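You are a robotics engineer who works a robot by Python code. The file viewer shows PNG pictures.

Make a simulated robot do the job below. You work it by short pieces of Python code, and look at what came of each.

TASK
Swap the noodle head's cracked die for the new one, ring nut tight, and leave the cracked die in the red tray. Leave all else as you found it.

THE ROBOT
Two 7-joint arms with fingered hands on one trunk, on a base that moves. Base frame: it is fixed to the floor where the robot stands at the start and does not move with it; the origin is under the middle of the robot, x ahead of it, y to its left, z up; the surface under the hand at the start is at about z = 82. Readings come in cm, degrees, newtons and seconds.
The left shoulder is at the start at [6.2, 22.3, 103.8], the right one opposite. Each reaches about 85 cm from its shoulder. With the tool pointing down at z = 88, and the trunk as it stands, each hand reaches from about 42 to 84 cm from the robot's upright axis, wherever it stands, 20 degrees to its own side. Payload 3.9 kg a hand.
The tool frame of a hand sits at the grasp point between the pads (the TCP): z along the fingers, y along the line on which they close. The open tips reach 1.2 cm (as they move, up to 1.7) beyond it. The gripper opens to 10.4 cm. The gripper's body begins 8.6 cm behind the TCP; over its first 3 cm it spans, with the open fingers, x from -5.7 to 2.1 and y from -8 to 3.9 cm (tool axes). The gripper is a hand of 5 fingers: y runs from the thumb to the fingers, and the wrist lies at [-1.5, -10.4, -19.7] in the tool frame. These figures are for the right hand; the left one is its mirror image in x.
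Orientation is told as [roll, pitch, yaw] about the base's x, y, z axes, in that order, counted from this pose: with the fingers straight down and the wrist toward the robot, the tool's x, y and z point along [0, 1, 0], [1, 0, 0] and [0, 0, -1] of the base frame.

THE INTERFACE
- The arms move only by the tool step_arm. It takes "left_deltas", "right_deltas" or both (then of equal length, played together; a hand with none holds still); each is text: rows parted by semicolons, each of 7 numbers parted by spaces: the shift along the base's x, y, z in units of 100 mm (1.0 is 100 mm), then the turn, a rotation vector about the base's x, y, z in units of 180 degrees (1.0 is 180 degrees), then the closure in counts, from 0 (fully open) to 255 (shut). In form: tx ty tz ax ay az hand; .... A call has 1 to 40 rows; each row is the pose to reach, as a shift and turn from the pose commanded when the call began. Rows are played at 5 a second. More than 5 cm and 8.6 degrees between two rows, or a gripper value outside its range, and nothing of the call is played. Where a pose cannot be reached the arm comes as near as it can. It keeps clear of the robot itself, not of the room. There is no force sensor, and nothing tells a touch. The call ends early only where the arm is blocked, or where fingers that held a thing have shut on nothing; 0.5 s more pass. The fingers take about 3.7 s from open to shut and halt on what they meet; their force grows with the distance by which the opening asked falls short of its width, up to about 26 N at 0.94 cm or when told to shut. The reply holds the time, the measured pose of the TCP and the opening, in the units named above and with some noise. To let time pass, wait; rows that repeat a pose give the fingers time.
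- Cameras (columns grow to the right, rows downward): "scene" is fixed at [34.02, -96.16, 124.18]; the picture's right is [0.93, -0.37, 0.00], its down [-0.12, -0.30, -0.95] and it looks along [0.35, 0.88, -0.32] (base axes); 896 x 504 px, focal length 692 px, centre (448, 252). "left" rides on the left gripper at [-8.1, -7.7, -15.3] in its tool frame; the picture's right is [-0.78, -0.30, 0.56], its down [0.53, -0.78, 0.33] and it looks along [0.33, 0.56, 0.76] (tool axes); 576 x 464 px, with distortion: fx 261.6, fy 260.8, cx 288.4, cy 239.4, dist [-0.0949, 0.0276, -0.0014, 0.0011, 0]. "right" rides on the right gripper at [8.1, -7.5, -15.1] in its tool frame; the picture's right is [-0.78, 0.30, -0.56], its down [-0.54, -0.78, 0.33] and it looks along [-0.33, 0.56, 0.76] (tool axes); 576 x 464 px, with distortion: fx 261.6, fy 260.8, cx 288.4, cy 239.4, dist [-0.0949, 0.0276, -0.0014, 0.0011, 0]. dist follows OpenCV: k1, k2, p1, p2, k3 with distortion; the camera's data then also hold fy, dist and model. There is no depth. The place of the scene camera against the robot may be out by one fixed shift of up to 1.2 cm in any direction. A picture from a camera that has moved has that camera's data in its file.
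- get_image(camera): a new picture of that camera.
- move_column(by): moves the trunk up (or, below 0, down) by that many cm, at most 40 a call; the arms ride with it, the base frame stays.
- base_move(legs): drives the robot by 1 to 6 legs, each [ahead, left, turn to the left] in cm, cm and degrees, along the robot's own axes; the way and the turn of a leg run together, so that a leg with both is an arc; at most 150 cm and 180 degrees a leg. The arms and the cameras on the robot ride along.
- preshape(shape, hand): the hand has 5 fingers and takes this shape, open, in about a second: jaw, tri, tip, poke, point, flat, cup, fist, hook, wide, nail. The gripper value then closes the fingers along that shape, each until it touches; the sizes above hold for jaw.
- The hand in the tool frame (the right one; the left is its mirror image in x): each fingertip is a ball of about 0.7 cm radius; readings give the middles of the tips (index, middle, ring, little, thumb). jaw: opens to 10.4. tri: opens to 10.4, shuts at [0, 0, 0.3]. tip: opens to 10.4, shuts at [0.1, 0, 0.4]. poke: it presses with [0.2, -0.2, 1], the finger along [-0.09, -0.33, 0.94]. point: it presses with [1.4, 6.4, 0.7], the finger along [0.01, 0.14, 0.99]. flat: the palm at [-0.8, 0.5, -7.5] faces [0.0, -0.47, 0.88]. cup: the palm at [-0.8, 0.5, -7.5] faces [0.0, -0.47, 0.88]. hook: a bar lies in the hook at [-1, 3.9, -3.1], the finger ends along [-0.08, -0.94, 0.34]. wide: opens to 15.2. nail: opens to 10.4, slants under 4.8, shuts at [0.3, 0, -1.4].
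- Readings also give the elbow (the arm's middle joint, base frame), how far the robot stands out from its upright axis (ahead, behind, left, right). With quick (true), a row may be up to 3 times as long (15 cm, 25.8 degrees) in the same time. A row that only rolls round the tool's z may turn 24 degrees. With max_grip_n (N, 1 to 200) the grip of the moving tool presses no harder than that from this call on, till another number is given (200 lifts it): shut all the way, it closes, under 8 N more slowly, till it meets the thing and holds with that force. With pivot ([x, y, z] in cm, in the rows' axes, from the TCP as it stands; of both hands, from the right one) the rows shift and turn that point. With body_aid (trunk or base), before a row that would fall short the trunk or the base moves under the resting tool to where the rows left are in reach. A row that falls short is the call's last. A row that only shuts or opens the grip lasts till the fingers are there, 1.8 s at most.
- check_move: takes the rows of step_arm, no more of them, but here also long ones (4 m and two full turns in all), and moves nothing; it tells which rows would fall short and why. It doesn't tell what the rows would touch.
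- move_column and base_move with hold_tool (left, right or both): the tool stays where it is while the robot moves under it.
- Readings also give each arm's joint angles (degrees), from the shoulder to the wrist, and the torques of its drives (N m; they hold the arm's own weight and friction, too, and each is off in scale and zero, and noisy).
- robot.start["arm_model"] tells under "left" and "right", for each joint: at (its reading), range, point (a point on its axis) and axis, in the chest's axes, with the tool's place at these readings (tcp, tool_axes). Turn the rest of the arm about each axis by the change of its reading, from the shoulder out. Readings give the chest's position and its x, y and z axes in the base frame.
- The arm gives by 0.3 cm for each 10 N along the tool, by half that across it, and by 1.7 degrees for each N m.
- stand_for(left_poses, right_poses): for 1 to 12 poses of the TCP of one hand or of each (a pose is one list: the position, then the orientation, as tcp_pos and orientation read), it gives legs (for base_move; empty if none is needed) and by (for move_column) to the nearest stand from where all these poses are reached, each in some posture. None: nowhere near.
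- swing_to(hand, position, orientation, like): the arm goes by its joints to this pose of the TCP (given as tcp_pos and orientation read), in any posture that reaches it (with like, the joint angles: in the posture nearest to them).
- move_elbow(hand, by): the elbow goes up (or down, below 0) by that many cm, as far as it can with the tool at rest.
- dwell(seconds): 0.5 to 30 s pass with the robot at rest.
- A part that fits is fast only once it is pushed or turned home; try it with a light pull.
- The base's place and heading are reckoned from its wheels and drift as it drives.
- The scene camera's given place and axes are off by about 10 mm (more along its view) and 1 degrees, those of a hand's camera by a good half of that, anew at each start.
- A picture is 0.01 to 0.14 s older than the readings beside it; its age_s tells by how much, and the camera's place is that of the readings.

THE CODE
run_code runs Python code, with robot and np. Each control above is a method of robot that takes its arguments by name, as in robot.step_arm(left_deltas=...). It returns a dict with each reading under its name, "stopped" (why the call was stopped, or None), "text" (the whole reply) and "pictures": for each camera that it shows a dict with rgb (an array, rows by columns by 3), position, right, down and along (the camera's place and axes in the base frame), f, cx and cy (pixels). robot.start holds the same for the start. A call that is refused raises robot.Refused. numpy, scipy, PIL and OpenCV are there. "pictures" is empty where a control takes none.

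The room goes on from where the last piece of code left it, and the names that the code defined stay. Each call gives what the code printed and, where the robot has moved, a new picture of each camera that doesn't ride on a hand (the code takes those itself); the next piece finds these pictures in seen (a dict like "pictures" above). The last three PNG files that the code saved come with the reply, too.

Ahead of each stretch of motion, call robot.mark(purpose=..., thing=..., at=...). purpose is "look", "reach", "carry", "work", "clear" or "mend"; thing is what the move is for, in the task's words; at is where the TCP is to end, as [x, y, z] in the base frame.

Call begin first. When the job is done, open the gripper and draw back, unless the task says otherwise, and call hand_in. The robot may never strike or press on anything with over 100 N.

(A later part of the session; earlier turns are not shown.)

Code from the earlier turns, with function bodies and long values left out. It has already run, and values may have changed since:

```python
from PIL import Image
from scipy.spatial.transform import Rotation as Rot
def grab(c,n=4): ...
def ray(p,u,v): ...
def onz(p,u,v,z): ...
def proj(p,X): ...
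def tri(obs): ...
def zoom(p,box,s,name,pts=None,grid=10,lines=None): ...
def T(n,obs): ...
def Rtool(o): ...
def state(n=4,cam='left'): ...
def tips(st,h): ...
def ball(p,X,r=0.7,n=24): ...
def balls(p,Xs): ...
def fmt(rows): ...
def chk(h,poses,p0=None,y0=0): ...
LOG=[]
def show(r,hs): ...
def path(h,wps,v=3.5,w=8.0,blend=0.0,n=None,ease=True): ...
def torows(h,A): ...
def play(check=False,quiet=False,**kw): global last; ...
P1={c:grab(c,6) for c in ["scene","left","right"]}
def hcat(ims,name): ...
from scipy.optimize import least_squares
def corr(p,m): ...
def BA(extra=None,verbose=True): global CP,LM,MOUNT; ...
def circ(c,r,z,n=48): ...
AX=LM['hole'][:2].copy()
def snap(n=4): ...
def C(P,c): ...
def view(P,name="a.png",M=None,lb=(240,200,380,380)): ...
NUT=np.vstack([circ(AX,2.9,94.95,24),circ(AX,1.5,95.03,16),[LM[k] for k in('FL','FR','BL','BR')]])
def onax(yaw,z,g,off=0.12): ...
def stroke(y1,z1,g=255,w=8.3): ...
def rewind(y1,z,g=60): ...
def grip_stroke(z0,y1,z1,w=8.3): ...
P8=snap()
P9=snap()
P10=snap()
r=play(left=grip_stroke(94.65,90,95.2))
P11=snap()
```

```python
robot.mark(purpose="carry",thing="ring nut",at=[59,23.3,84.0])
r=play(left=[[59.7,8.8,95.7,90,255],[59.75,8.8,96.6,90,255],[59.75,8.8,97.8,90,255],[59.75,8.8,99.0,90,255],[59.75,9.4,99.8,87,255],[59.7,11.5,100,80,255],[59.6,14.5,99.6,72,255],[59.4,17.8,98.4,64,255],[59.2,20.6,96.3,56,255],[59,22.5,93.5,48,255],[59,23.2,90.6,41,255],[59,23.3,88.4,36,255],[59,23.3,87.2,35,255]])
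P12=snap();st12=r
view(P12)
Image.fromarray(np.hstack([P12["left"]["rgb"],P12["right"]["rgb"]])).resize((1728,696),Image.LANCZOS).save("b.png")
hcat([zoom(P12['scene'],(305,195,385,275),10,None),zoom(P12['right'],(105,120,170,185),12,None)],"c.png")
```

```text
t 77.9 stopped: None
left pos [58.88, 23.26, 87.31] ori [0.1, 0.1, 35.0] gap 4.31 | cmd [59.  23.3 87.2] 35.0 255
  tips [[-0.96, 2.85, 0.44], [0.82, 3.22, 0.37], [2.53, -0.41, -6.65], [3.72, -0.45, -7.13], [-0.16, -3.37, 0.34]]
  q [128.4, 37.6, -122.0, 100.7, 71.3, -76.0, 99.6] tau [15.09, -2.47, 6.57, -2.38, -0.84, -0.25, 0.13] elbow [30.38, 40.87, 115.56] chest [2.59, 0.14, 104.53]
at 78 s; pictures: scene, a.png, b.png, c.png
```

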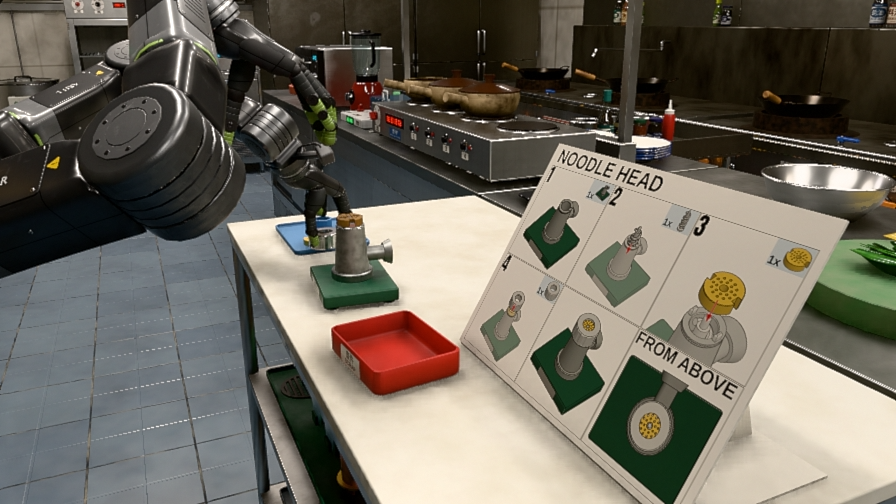

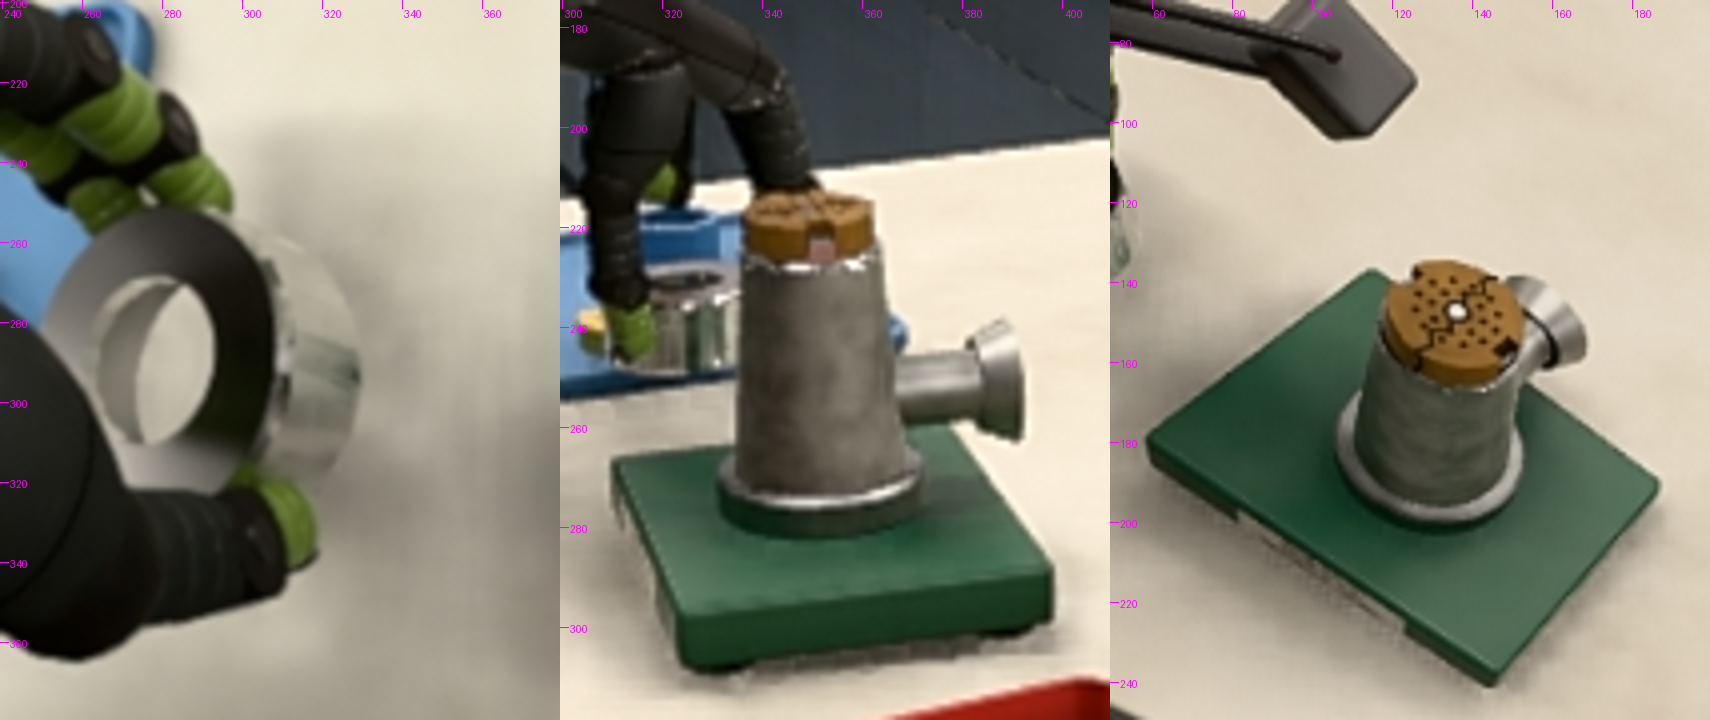

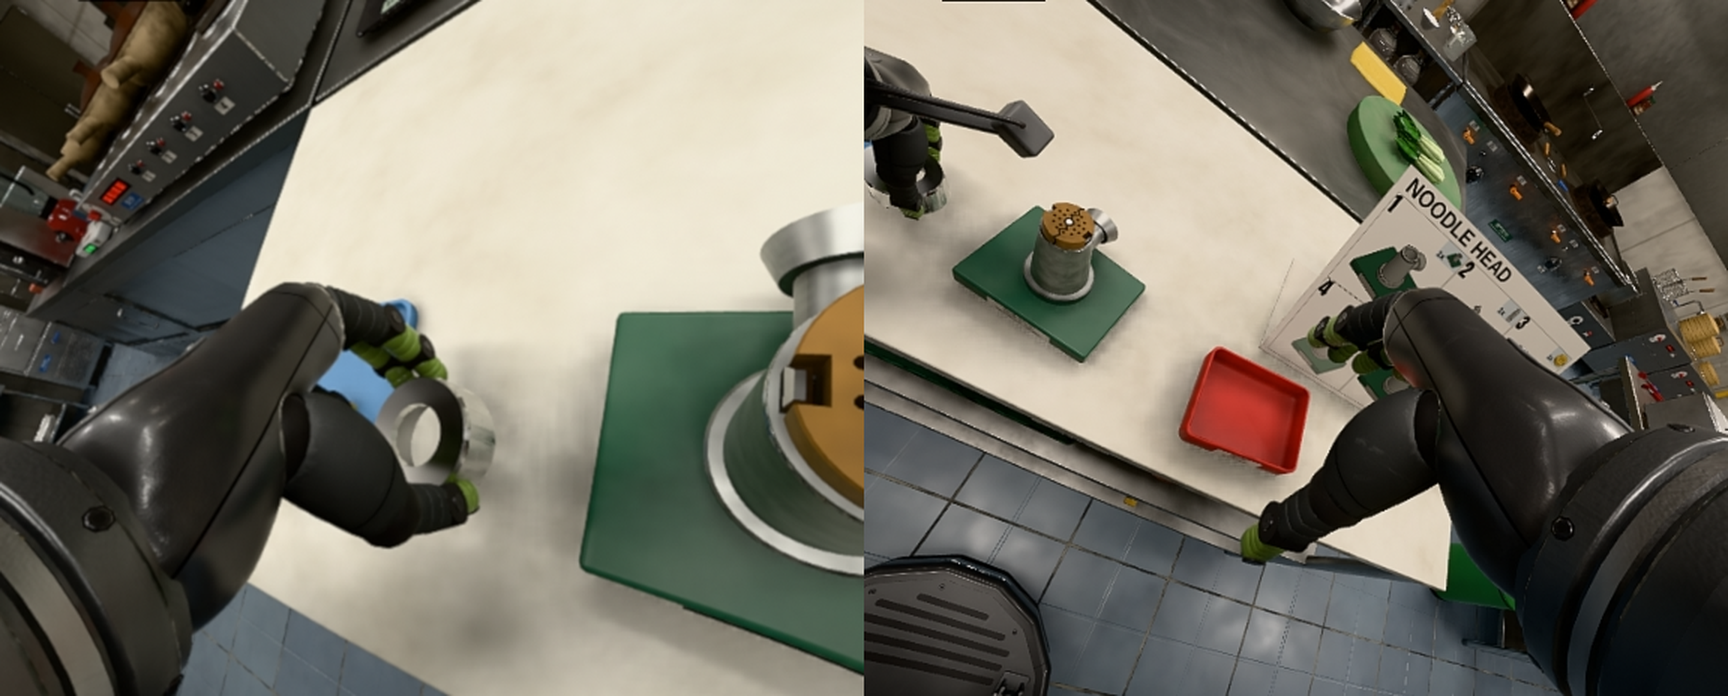

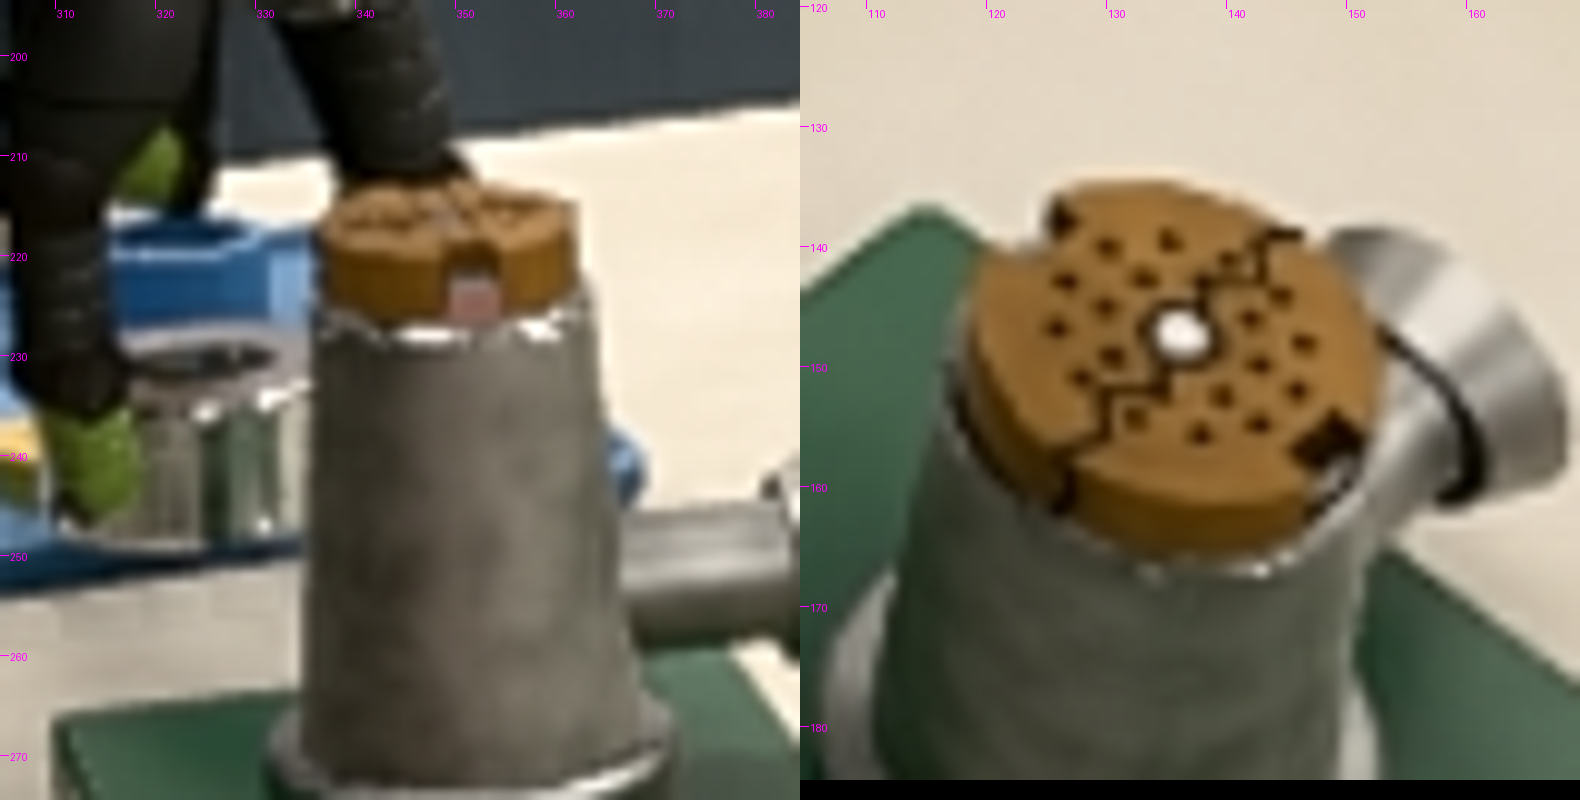

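```python
zoom(P12['left'],(490,190,576,340),7,"a.png")
zoom(P12['left'],(240,235,345,340),10,"b.png")
cl,cr,cs=C(P12,'left'),C(P12,'right'),C(P12,'scene')
DM=np.vstack([circ(AX,2.05,94.65),circ(AX,2.05,93.45)])
hcat([zoom(P12['scene'],(325,200,375,250),14,None,proj(cs,DM)),zoom(P12['right'],(105,120,170,185),12,None,proj(cr,DM))],"c.png")
print(cl['position'])
```

```text
[ 57.03  12.09 102.79]
at 78 s; pictures: a.png, b.png, c.png
```

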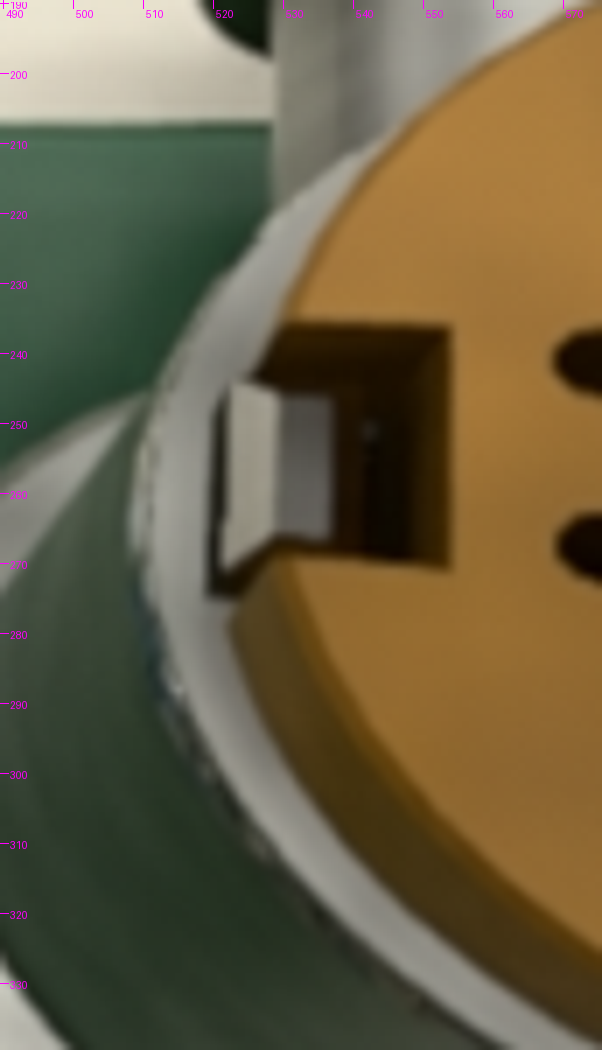

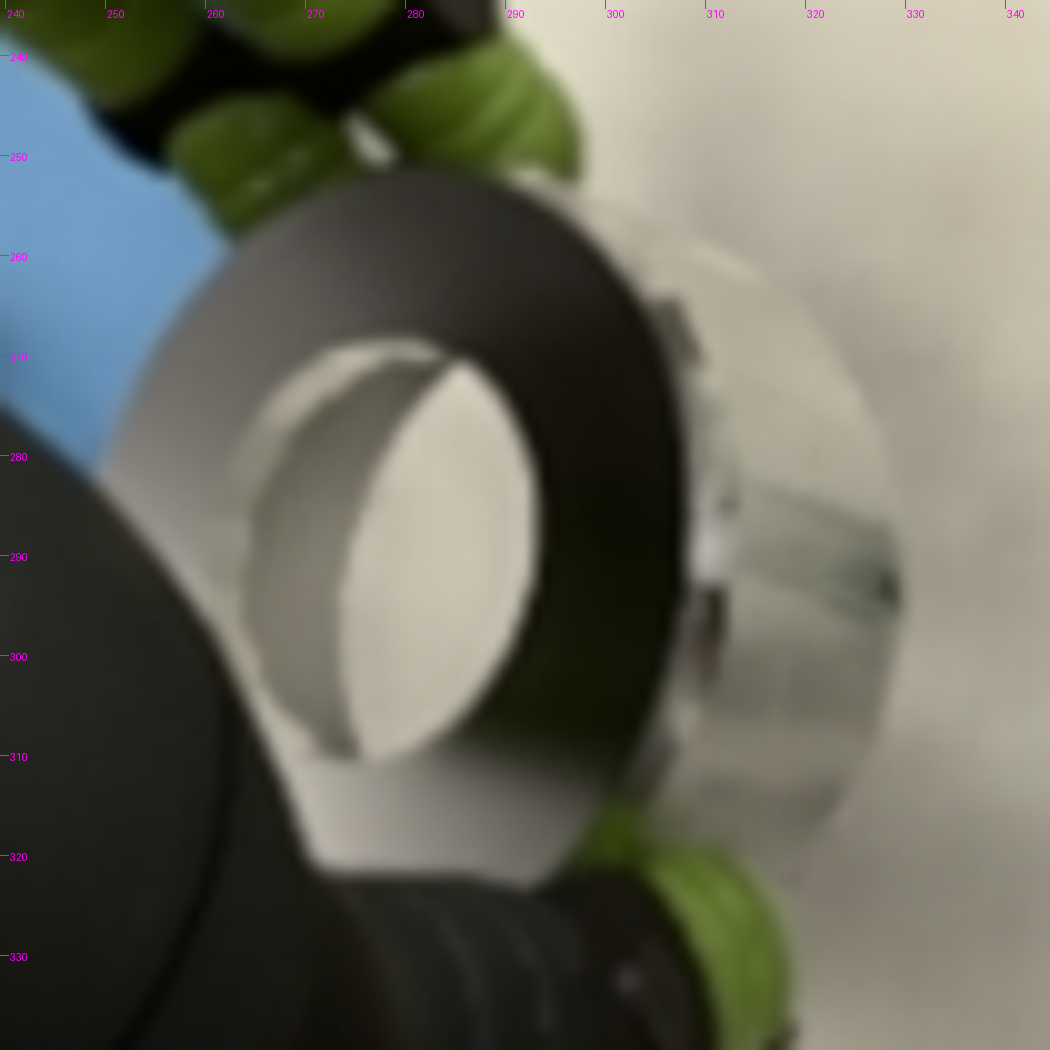

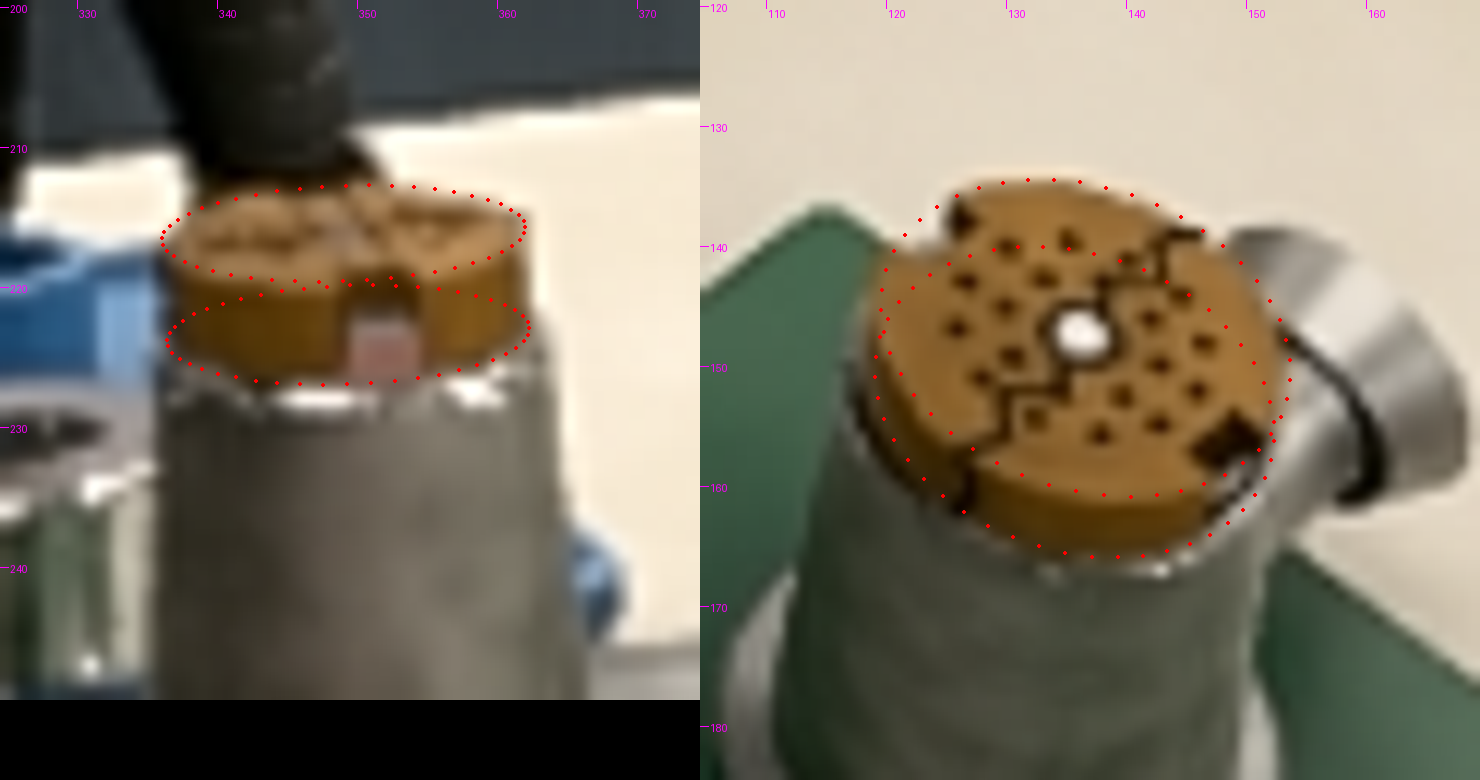

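```python
from scipy.ndimage import map_coordinates,gaussian_filter1d
print('notch',[onz(cl,u,v,94.65) for u,v in[(531,235.5),(554,236),(554,271),(532,269)]])
print('lug top',[onz(cl,u,v,94.25) for u,v in[(529,246),(537,246),(537,266.5),(529,266)]],'lug edge',[onz(cl,u,v,94.1) for u,v in[(522.5,244),(521,271)]])
print('notches R',onz(cr,148.5,156.5,94.65),onz(cr,124.5,139.3,94.65))
def cpts(x,r,dz,t):
    Rm=Rot.from_rotvec(np.radians([x[3],x[4],0])).as_matrix()
    return x[:3]+np.stack([r*np.cos(t),r*np.sin(t),dz+0*t],1)@Rm.T
def cres(cam,x,r,dz,uv):
    t=np.linspace(0,2*np.pi,721);q=proj(cam,cpts(x,r,dz,t));uv=np.array(uv,float)
    i=np.argmin(((uv[:,None]-q[None,:-1])**2).sum(2),1);d=q[i+1]-q[i];d/=np.linalg.norm(d,axis=1)[:,None]
    e=uv-q[i];return e[:,0]*d[:,1]-e[:,1]*d[:,0]
def fitc(sets,x0,prior=(9,9,9,30,30)):
    f=lambda x:np.r_[np.concatenate([cres(c,x,r,dz,uv) for c,r,dz,uv in sets])/.4,(x-x0)/np.array(prior)]
    s=least_squares(f,np.array(x0,float),loss='soft_l1',diff_step=None,x_scale=[1,1,1,10,10]);
    return s.x,np.sqrt(np.diag(np.linalg.inv(s.jac.T@s.jac))),np.std(s.fun)*.4
x,sd,e=fitc([(cl,1.5,0,[(278,268),(286,270.5),(292,279),(293.3,288),(291,299),(284,308),(276,310.5),(270,309.5),(262.5,280),(268,272.5)]),
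(cl,2.78,0,[(280,251),(293,253.5),(303,263),(308,279),(308,295),(303,310),(263,258),(255,269),(250,280)]),
(cl,2.92,-2.45,[(329.5,290),(327,275),(321,266),(327,308),(322,319)])],np.array([59,23.3,88.2,0,0]))
print(x,sd,e)
```

```text
notch [array([59.89, 10.83, 94.65]), array([59.87, 10.39, 94.65]), array([58.99, 10.44, 94.65]), array([59.01, 10.84, 94.65])]
lug top [array([59.73, 10.82, 94.25]), array([59.73, 10.65, 94.25]), array([59.18, 10.68, 94.25]), array([59.19, 10.84, 94.25])] lug edge [array([59.83, 10.93, 94.1 ]), array([59.08, 10.99, 94.1 ])]
notches R [59.4   7.12 94.65] [59.52 10.68 94.65]
[58.26 23.62 88.25 -2.93 -3.06] [0.02 0.05 0.08 0.5  0.97] 0.31306063091179753
at 78 s; pictures: none, as the robot has not moved
```

```python
r=play(left=[[59,23.3,86.3,31,255],[59,23.3,85.2,24,255],[59,23.3,84.4,18,255],[59,23.3,83.95,15,255],[59,23.3,83.7,15,255]])
P13=snap();st13=r
hcat([zoom(P13['left'],(240,200,380,380),5,None),zoom(P13['scene'],(280,200,380,290),10,None)],"a.png")
```

```text
t 79.2 stopped: None
left pos [58.76, 23.28, 83.73] ori [0.1, 0.0, 15.3] gap 4.32 | cmd [59.  23.3 83.7] 15.0 255
  tips [[-0.96, 2.85, 0.44], [0.82, 3.22, 0.37], [2.53, -0.41, -6.65], [3.72, -0.45, -7.13], [-0.16, -3.37, 0.34]]
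  q [125.2, 43.7, -123.5, 104.2, 64.6, -61.8, 84.5] tau [13.86, -2.1, 6.6, -2.02, -0.69, -0.02, 0.11] elbow [29.04, 43.75, 113.34] chest [2.57, 0.14, 104.52]
at 79 s; pictures: scene, a.png
```

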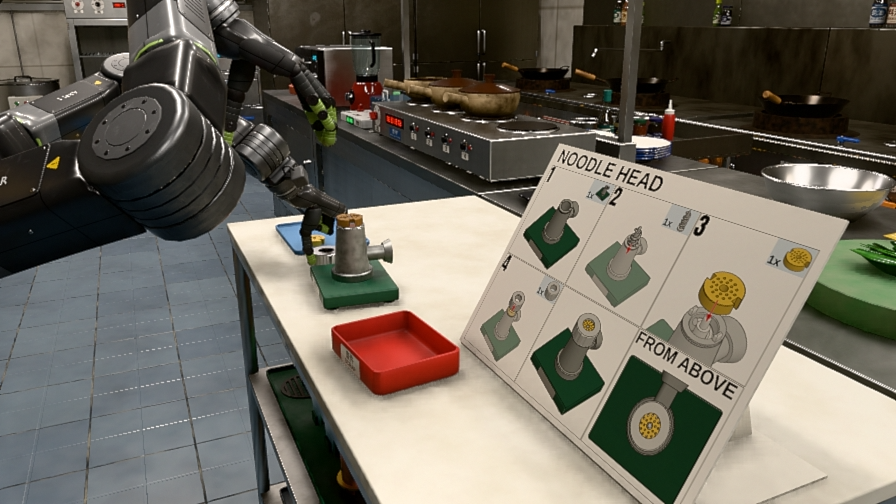

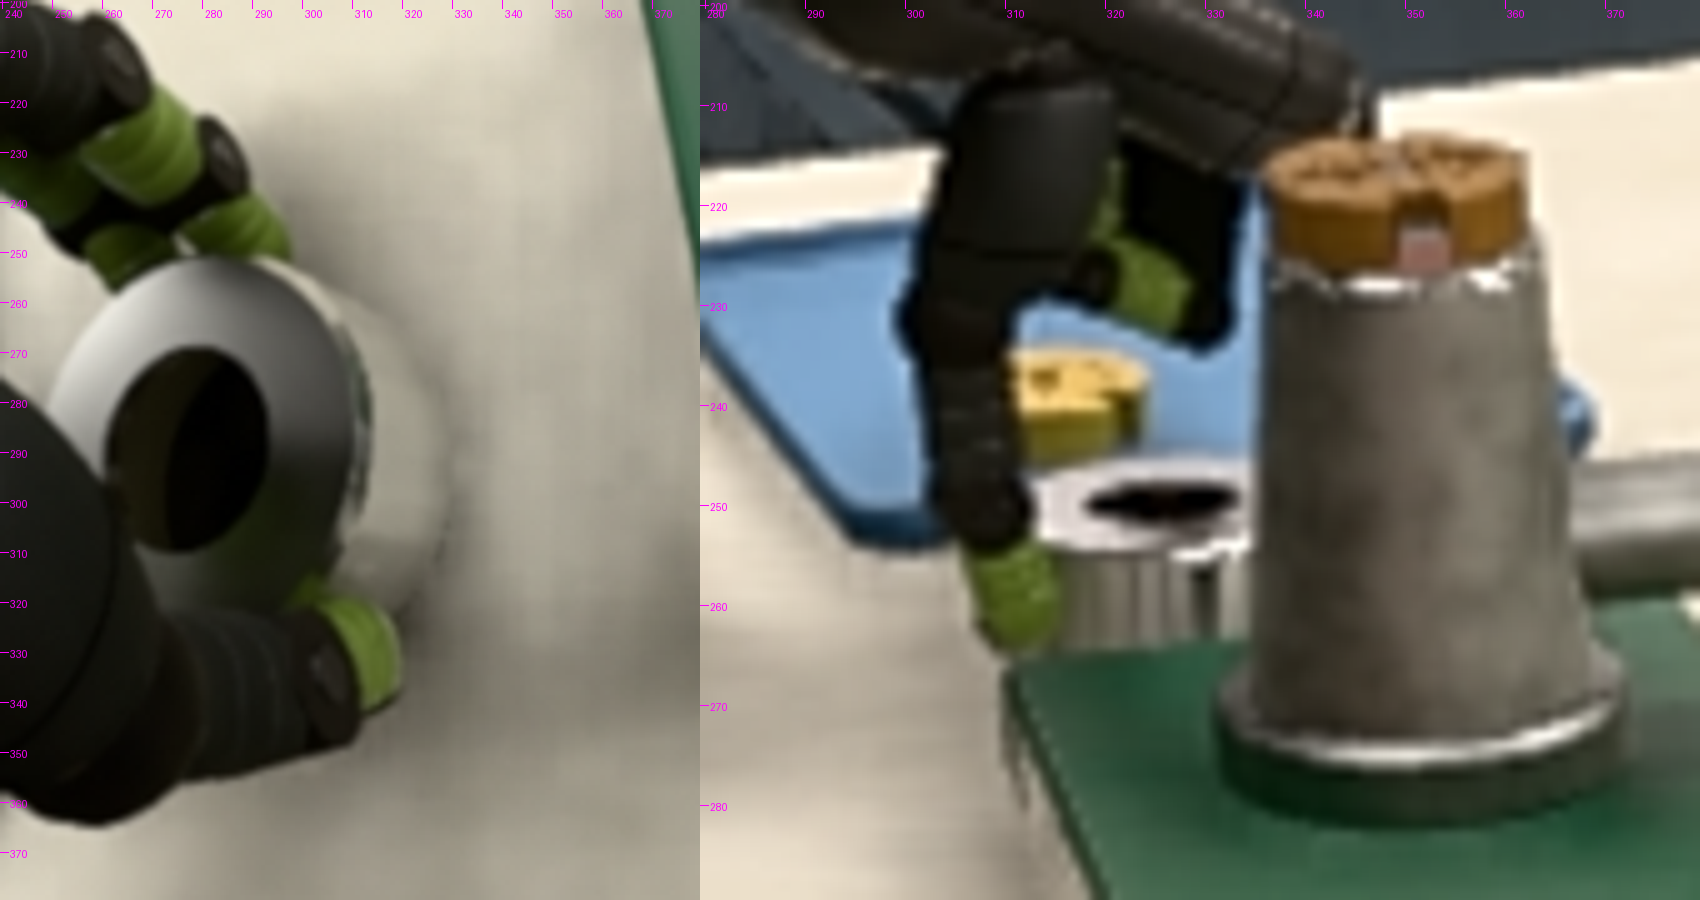

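```python
robot.mark(purpose="clear",thing="ring nut",at=[58.7,35.5,88])
r=play(left=[[59,23.3,83.55,15,255],[59,23.3,83.55,15,66]],quiet=True);print(r['left_tcp_pos'])
P14=snap(2);st14=r
A=path('left',[[59,23.3,89,15,66],[58.7,35.5,90,38,85],[58.7,35.5,87.5,38,90]],v=2.6,blend=1.2)
r=play(left=A)
P15=snap(6);st15=r
Image.fromarray(np.hstack([P15["left"]["rgb"],P15["right"]["rgb"]])).resize((1728,696),Image.LANCZOS).save("b.png")
zoom(P15['left'],(270,245,360,335),12,"a.png")
```

```text
[58.94, 23.34, 83.62]
t 84.1 stopped: None
left pos [58.59, 35.44, 87.45] ori [0.1, -0.1, 38.0] gap 6.74 | cmd [58.7 35.5 87.5] 38.0 90
  tips [[-0.95, 4.15, 0.44], [0.88, 4.11, 0.38], [2.52, -0.65, -5.53], [3.59, -0.8, -6.2], [0.06, -4.23, 0.25]]
  q [129.7, 53.6, -122.9, 99.7, 67.4, -73.7, 87.0] tau [12.66, -4.4, 6.73, -1.64, -0.64, -0.07, 0.09] elbow [24.92, 47.42, 112.98] chest [2.59, 0.11, 104.43]
at 84 s; pictures: scene, b.png, a.png
```

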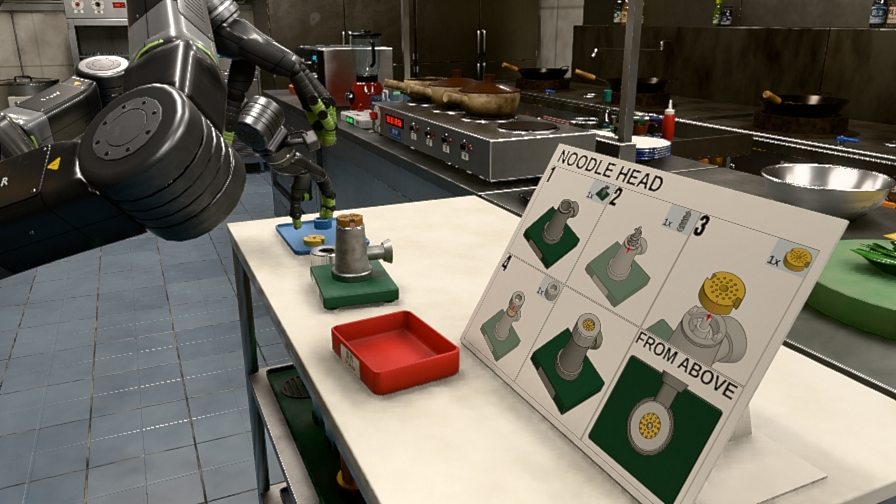

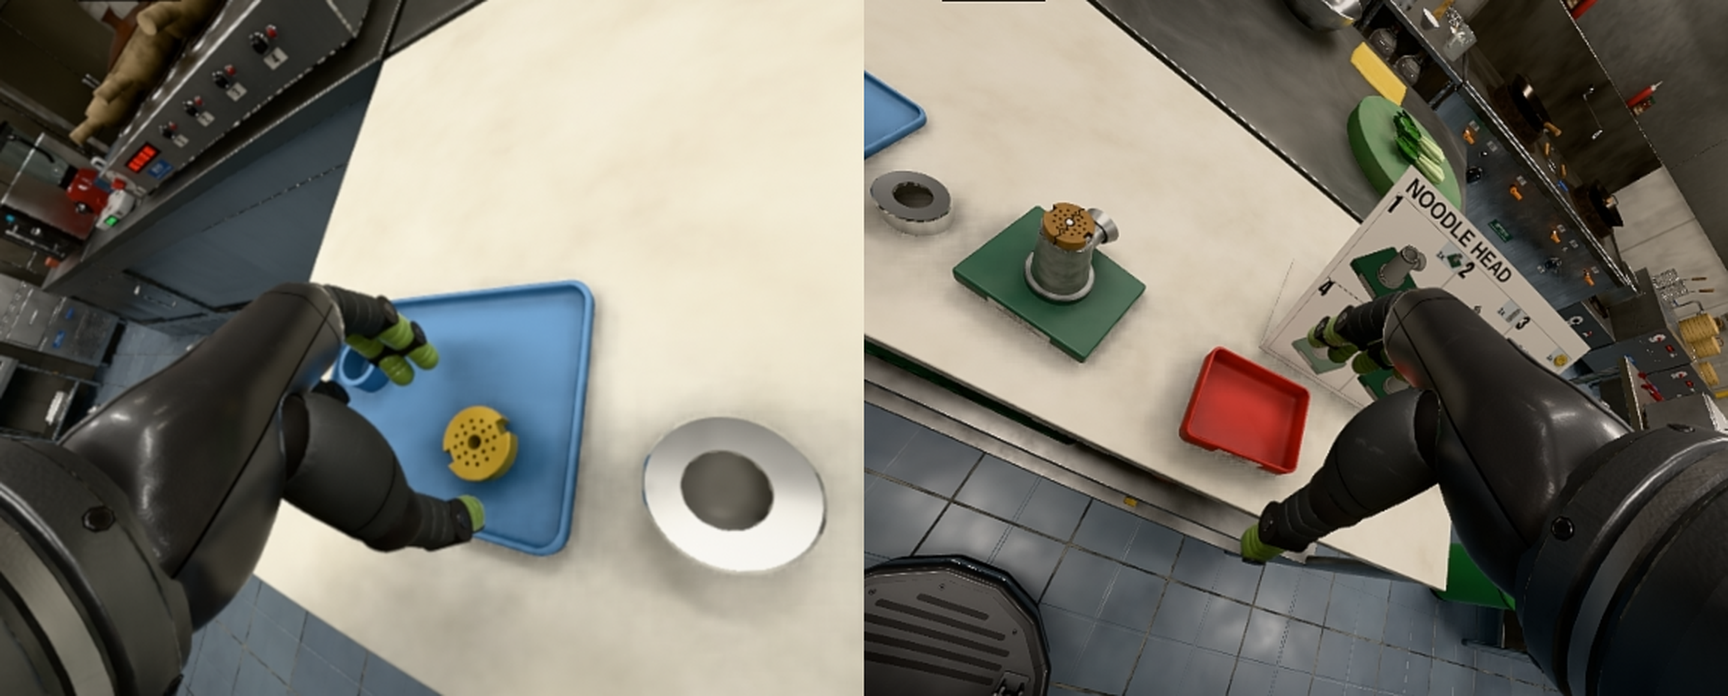

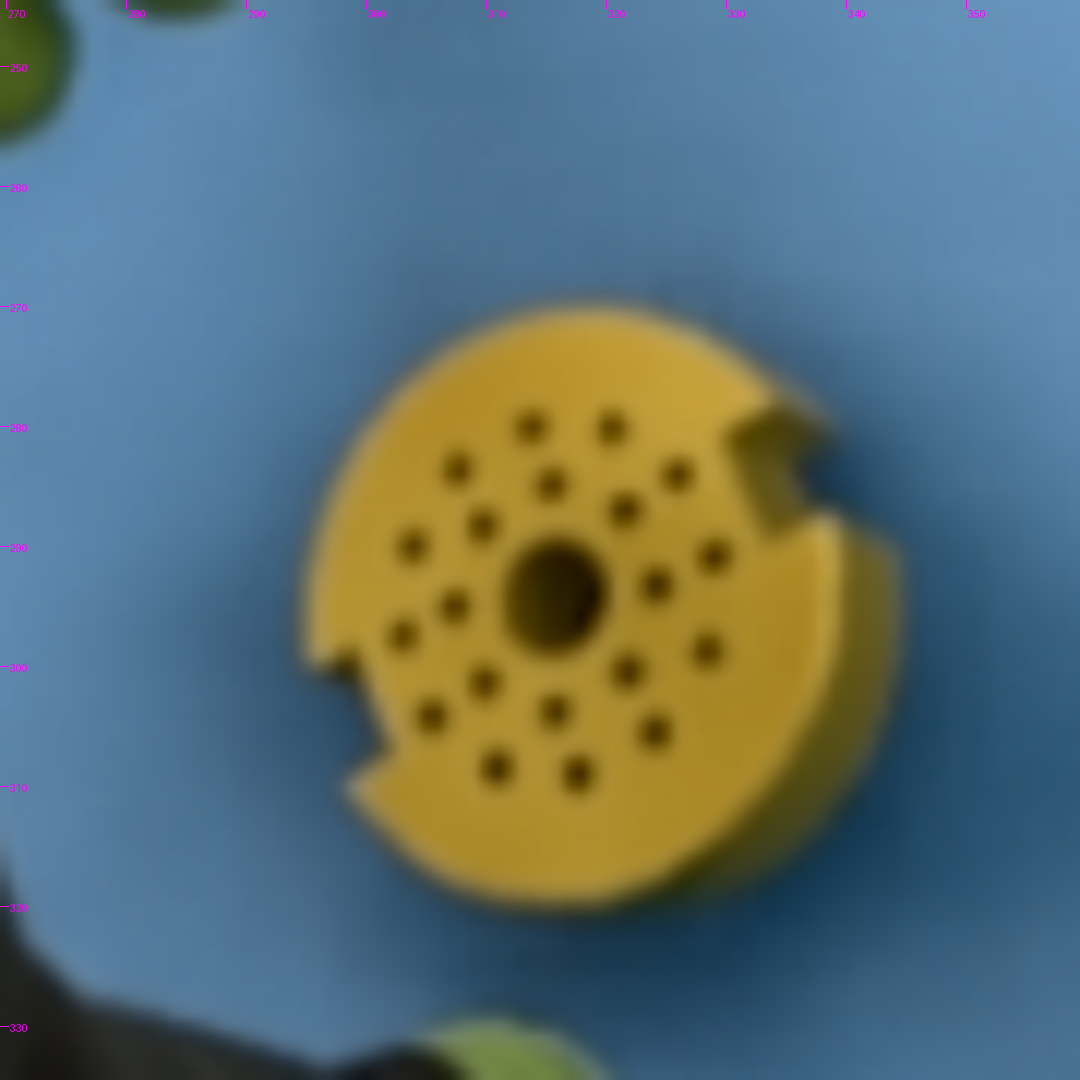

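```python
robot.mark(purpose="reach",thing="cracked die",at=[59.5,8.9,94.6])
r=robot.preshape(shape="tri",hand="right")
A=path('right',[[58.5,7.5,103,7,75],[59.5,8.9,97.8,7,90]],v=3.2,blend=1.8)
r=play(right=A)
P16=snap(6);st16=r
Image.fromarray(np.hstack([P16["left"]["rgb"],P16["right"]["rgb"]])).resize((1728,696),Image.LANCZOS).save("b.png")
hcat([zoom(P16['right'],(215,235,315,345),9,None,proj(C(P16,'right'),DM)),zoom(P16['scene'],(305,170,395,260),10,None,balls(C(P16,'scene'),tips(r,'right')[[0,1,4]]))],"a.png")
```

```text
t 88.4 stopped: None
right pos [59.41, 8.82, 98.06] ori [0.0, 0.1, 7.0] gap 6.81 | cmd [59.5  8.9 97.8] 7.0 90
  tips [[0.83, 4.05, 0.45], [-0.89, 4.07, 0.33], [-2.58, -0.66, -5.51], [-3.67, -0.82, -6.19], [-0.01, -4.1, 0.33]]
  q [114.2, 2.6, -82.6, 73.1, -112.6, 84.8, -116.4] tau [17.19, 1.09, 6.0, -1.46, -0.56, -0.3, -0.08] elbow [38.46, -21.63, 111.46] chest [2.76, 0.34, 104.32]
at 88 s; pictures: scene, b.png, a.png
```

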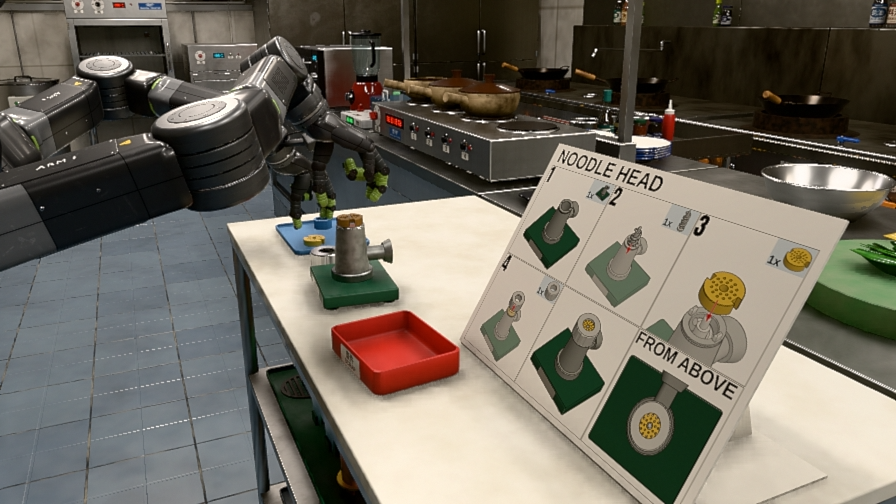

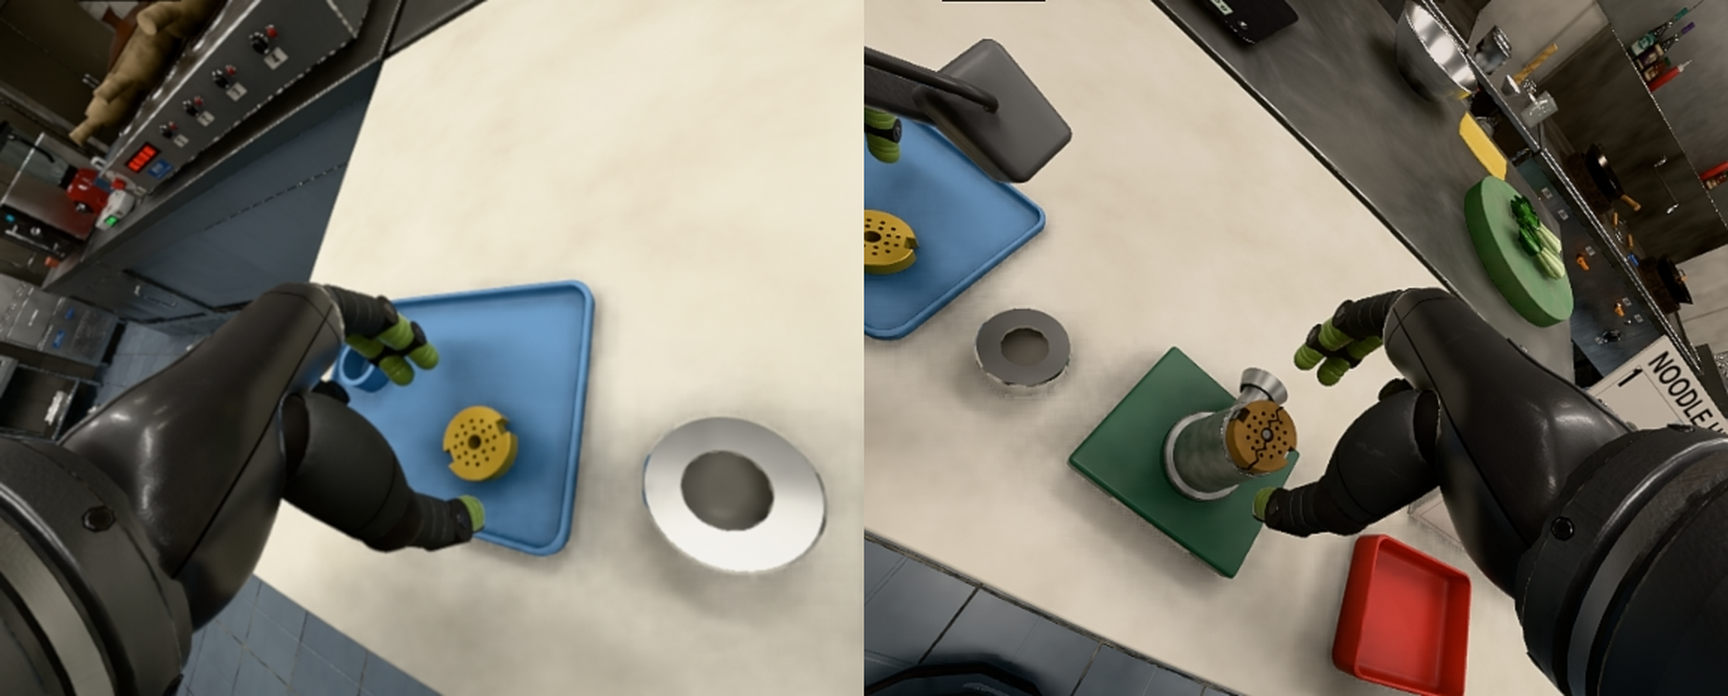

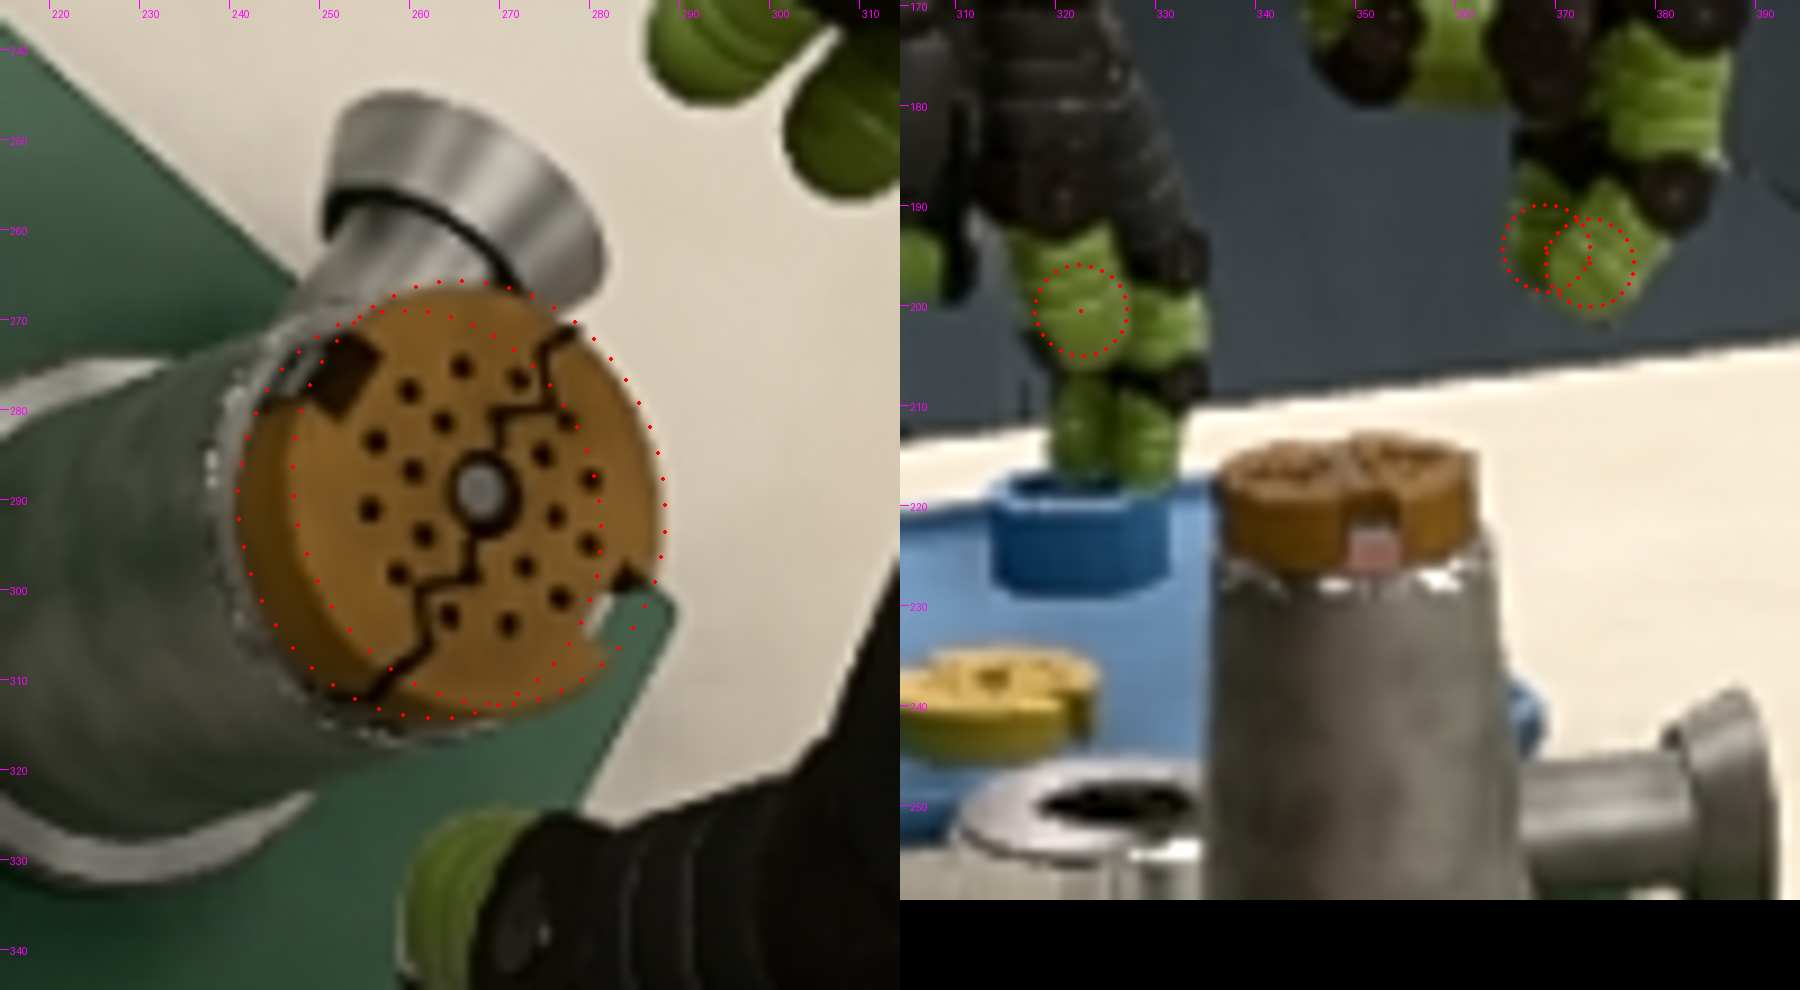

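```python
A=[[59.52,8.92,96.9,7,96],[59.54,8.94,95.7,7,104],[59.55,8.95,94.8,7,110],[59.55,8.95,94.35,7,114],[59.55,8.95,94.35,7,255]]
r=play(right=A,max_grip_n=12)
P17=snap(6);st17=r
hcat([zoom(P17['right'],(235,225,335,335),9,None,proj(C(P17,'right'),DM)),zoom(P17['scene'],(305,170,395,260),10,None,balls(C(P17,'scene'),tips(r,'right')[[0,1,4]]))],"a.png")
```

```text
t 91.2 stopped: None
right pos [59.53, 8.84, 94.49] ori [0.0, 0.0, 7.0] gap 3.55 | cmd [59.55  8.95 94.35] 7.0 255
  tips [[0.87, 2.53, 0.37], [-0.94, 2.55, 0.38], [-2.5, -0.75, -6.0], [-3.6, -0.77, -6.52], [0.0, -2.49, 0.33]]
  q [111.2, 3.4, -84.9, 75.9, -115.2, 82.6, -113.6] tau [16.91, 1.15, 6.51, -0.72, -0.23, -0.14, -0.03] elbow [38.57, -22.12, 109.67] chest [2.81, 0.35, 104.32]
at 91 s; pictures: scene, a.png
```

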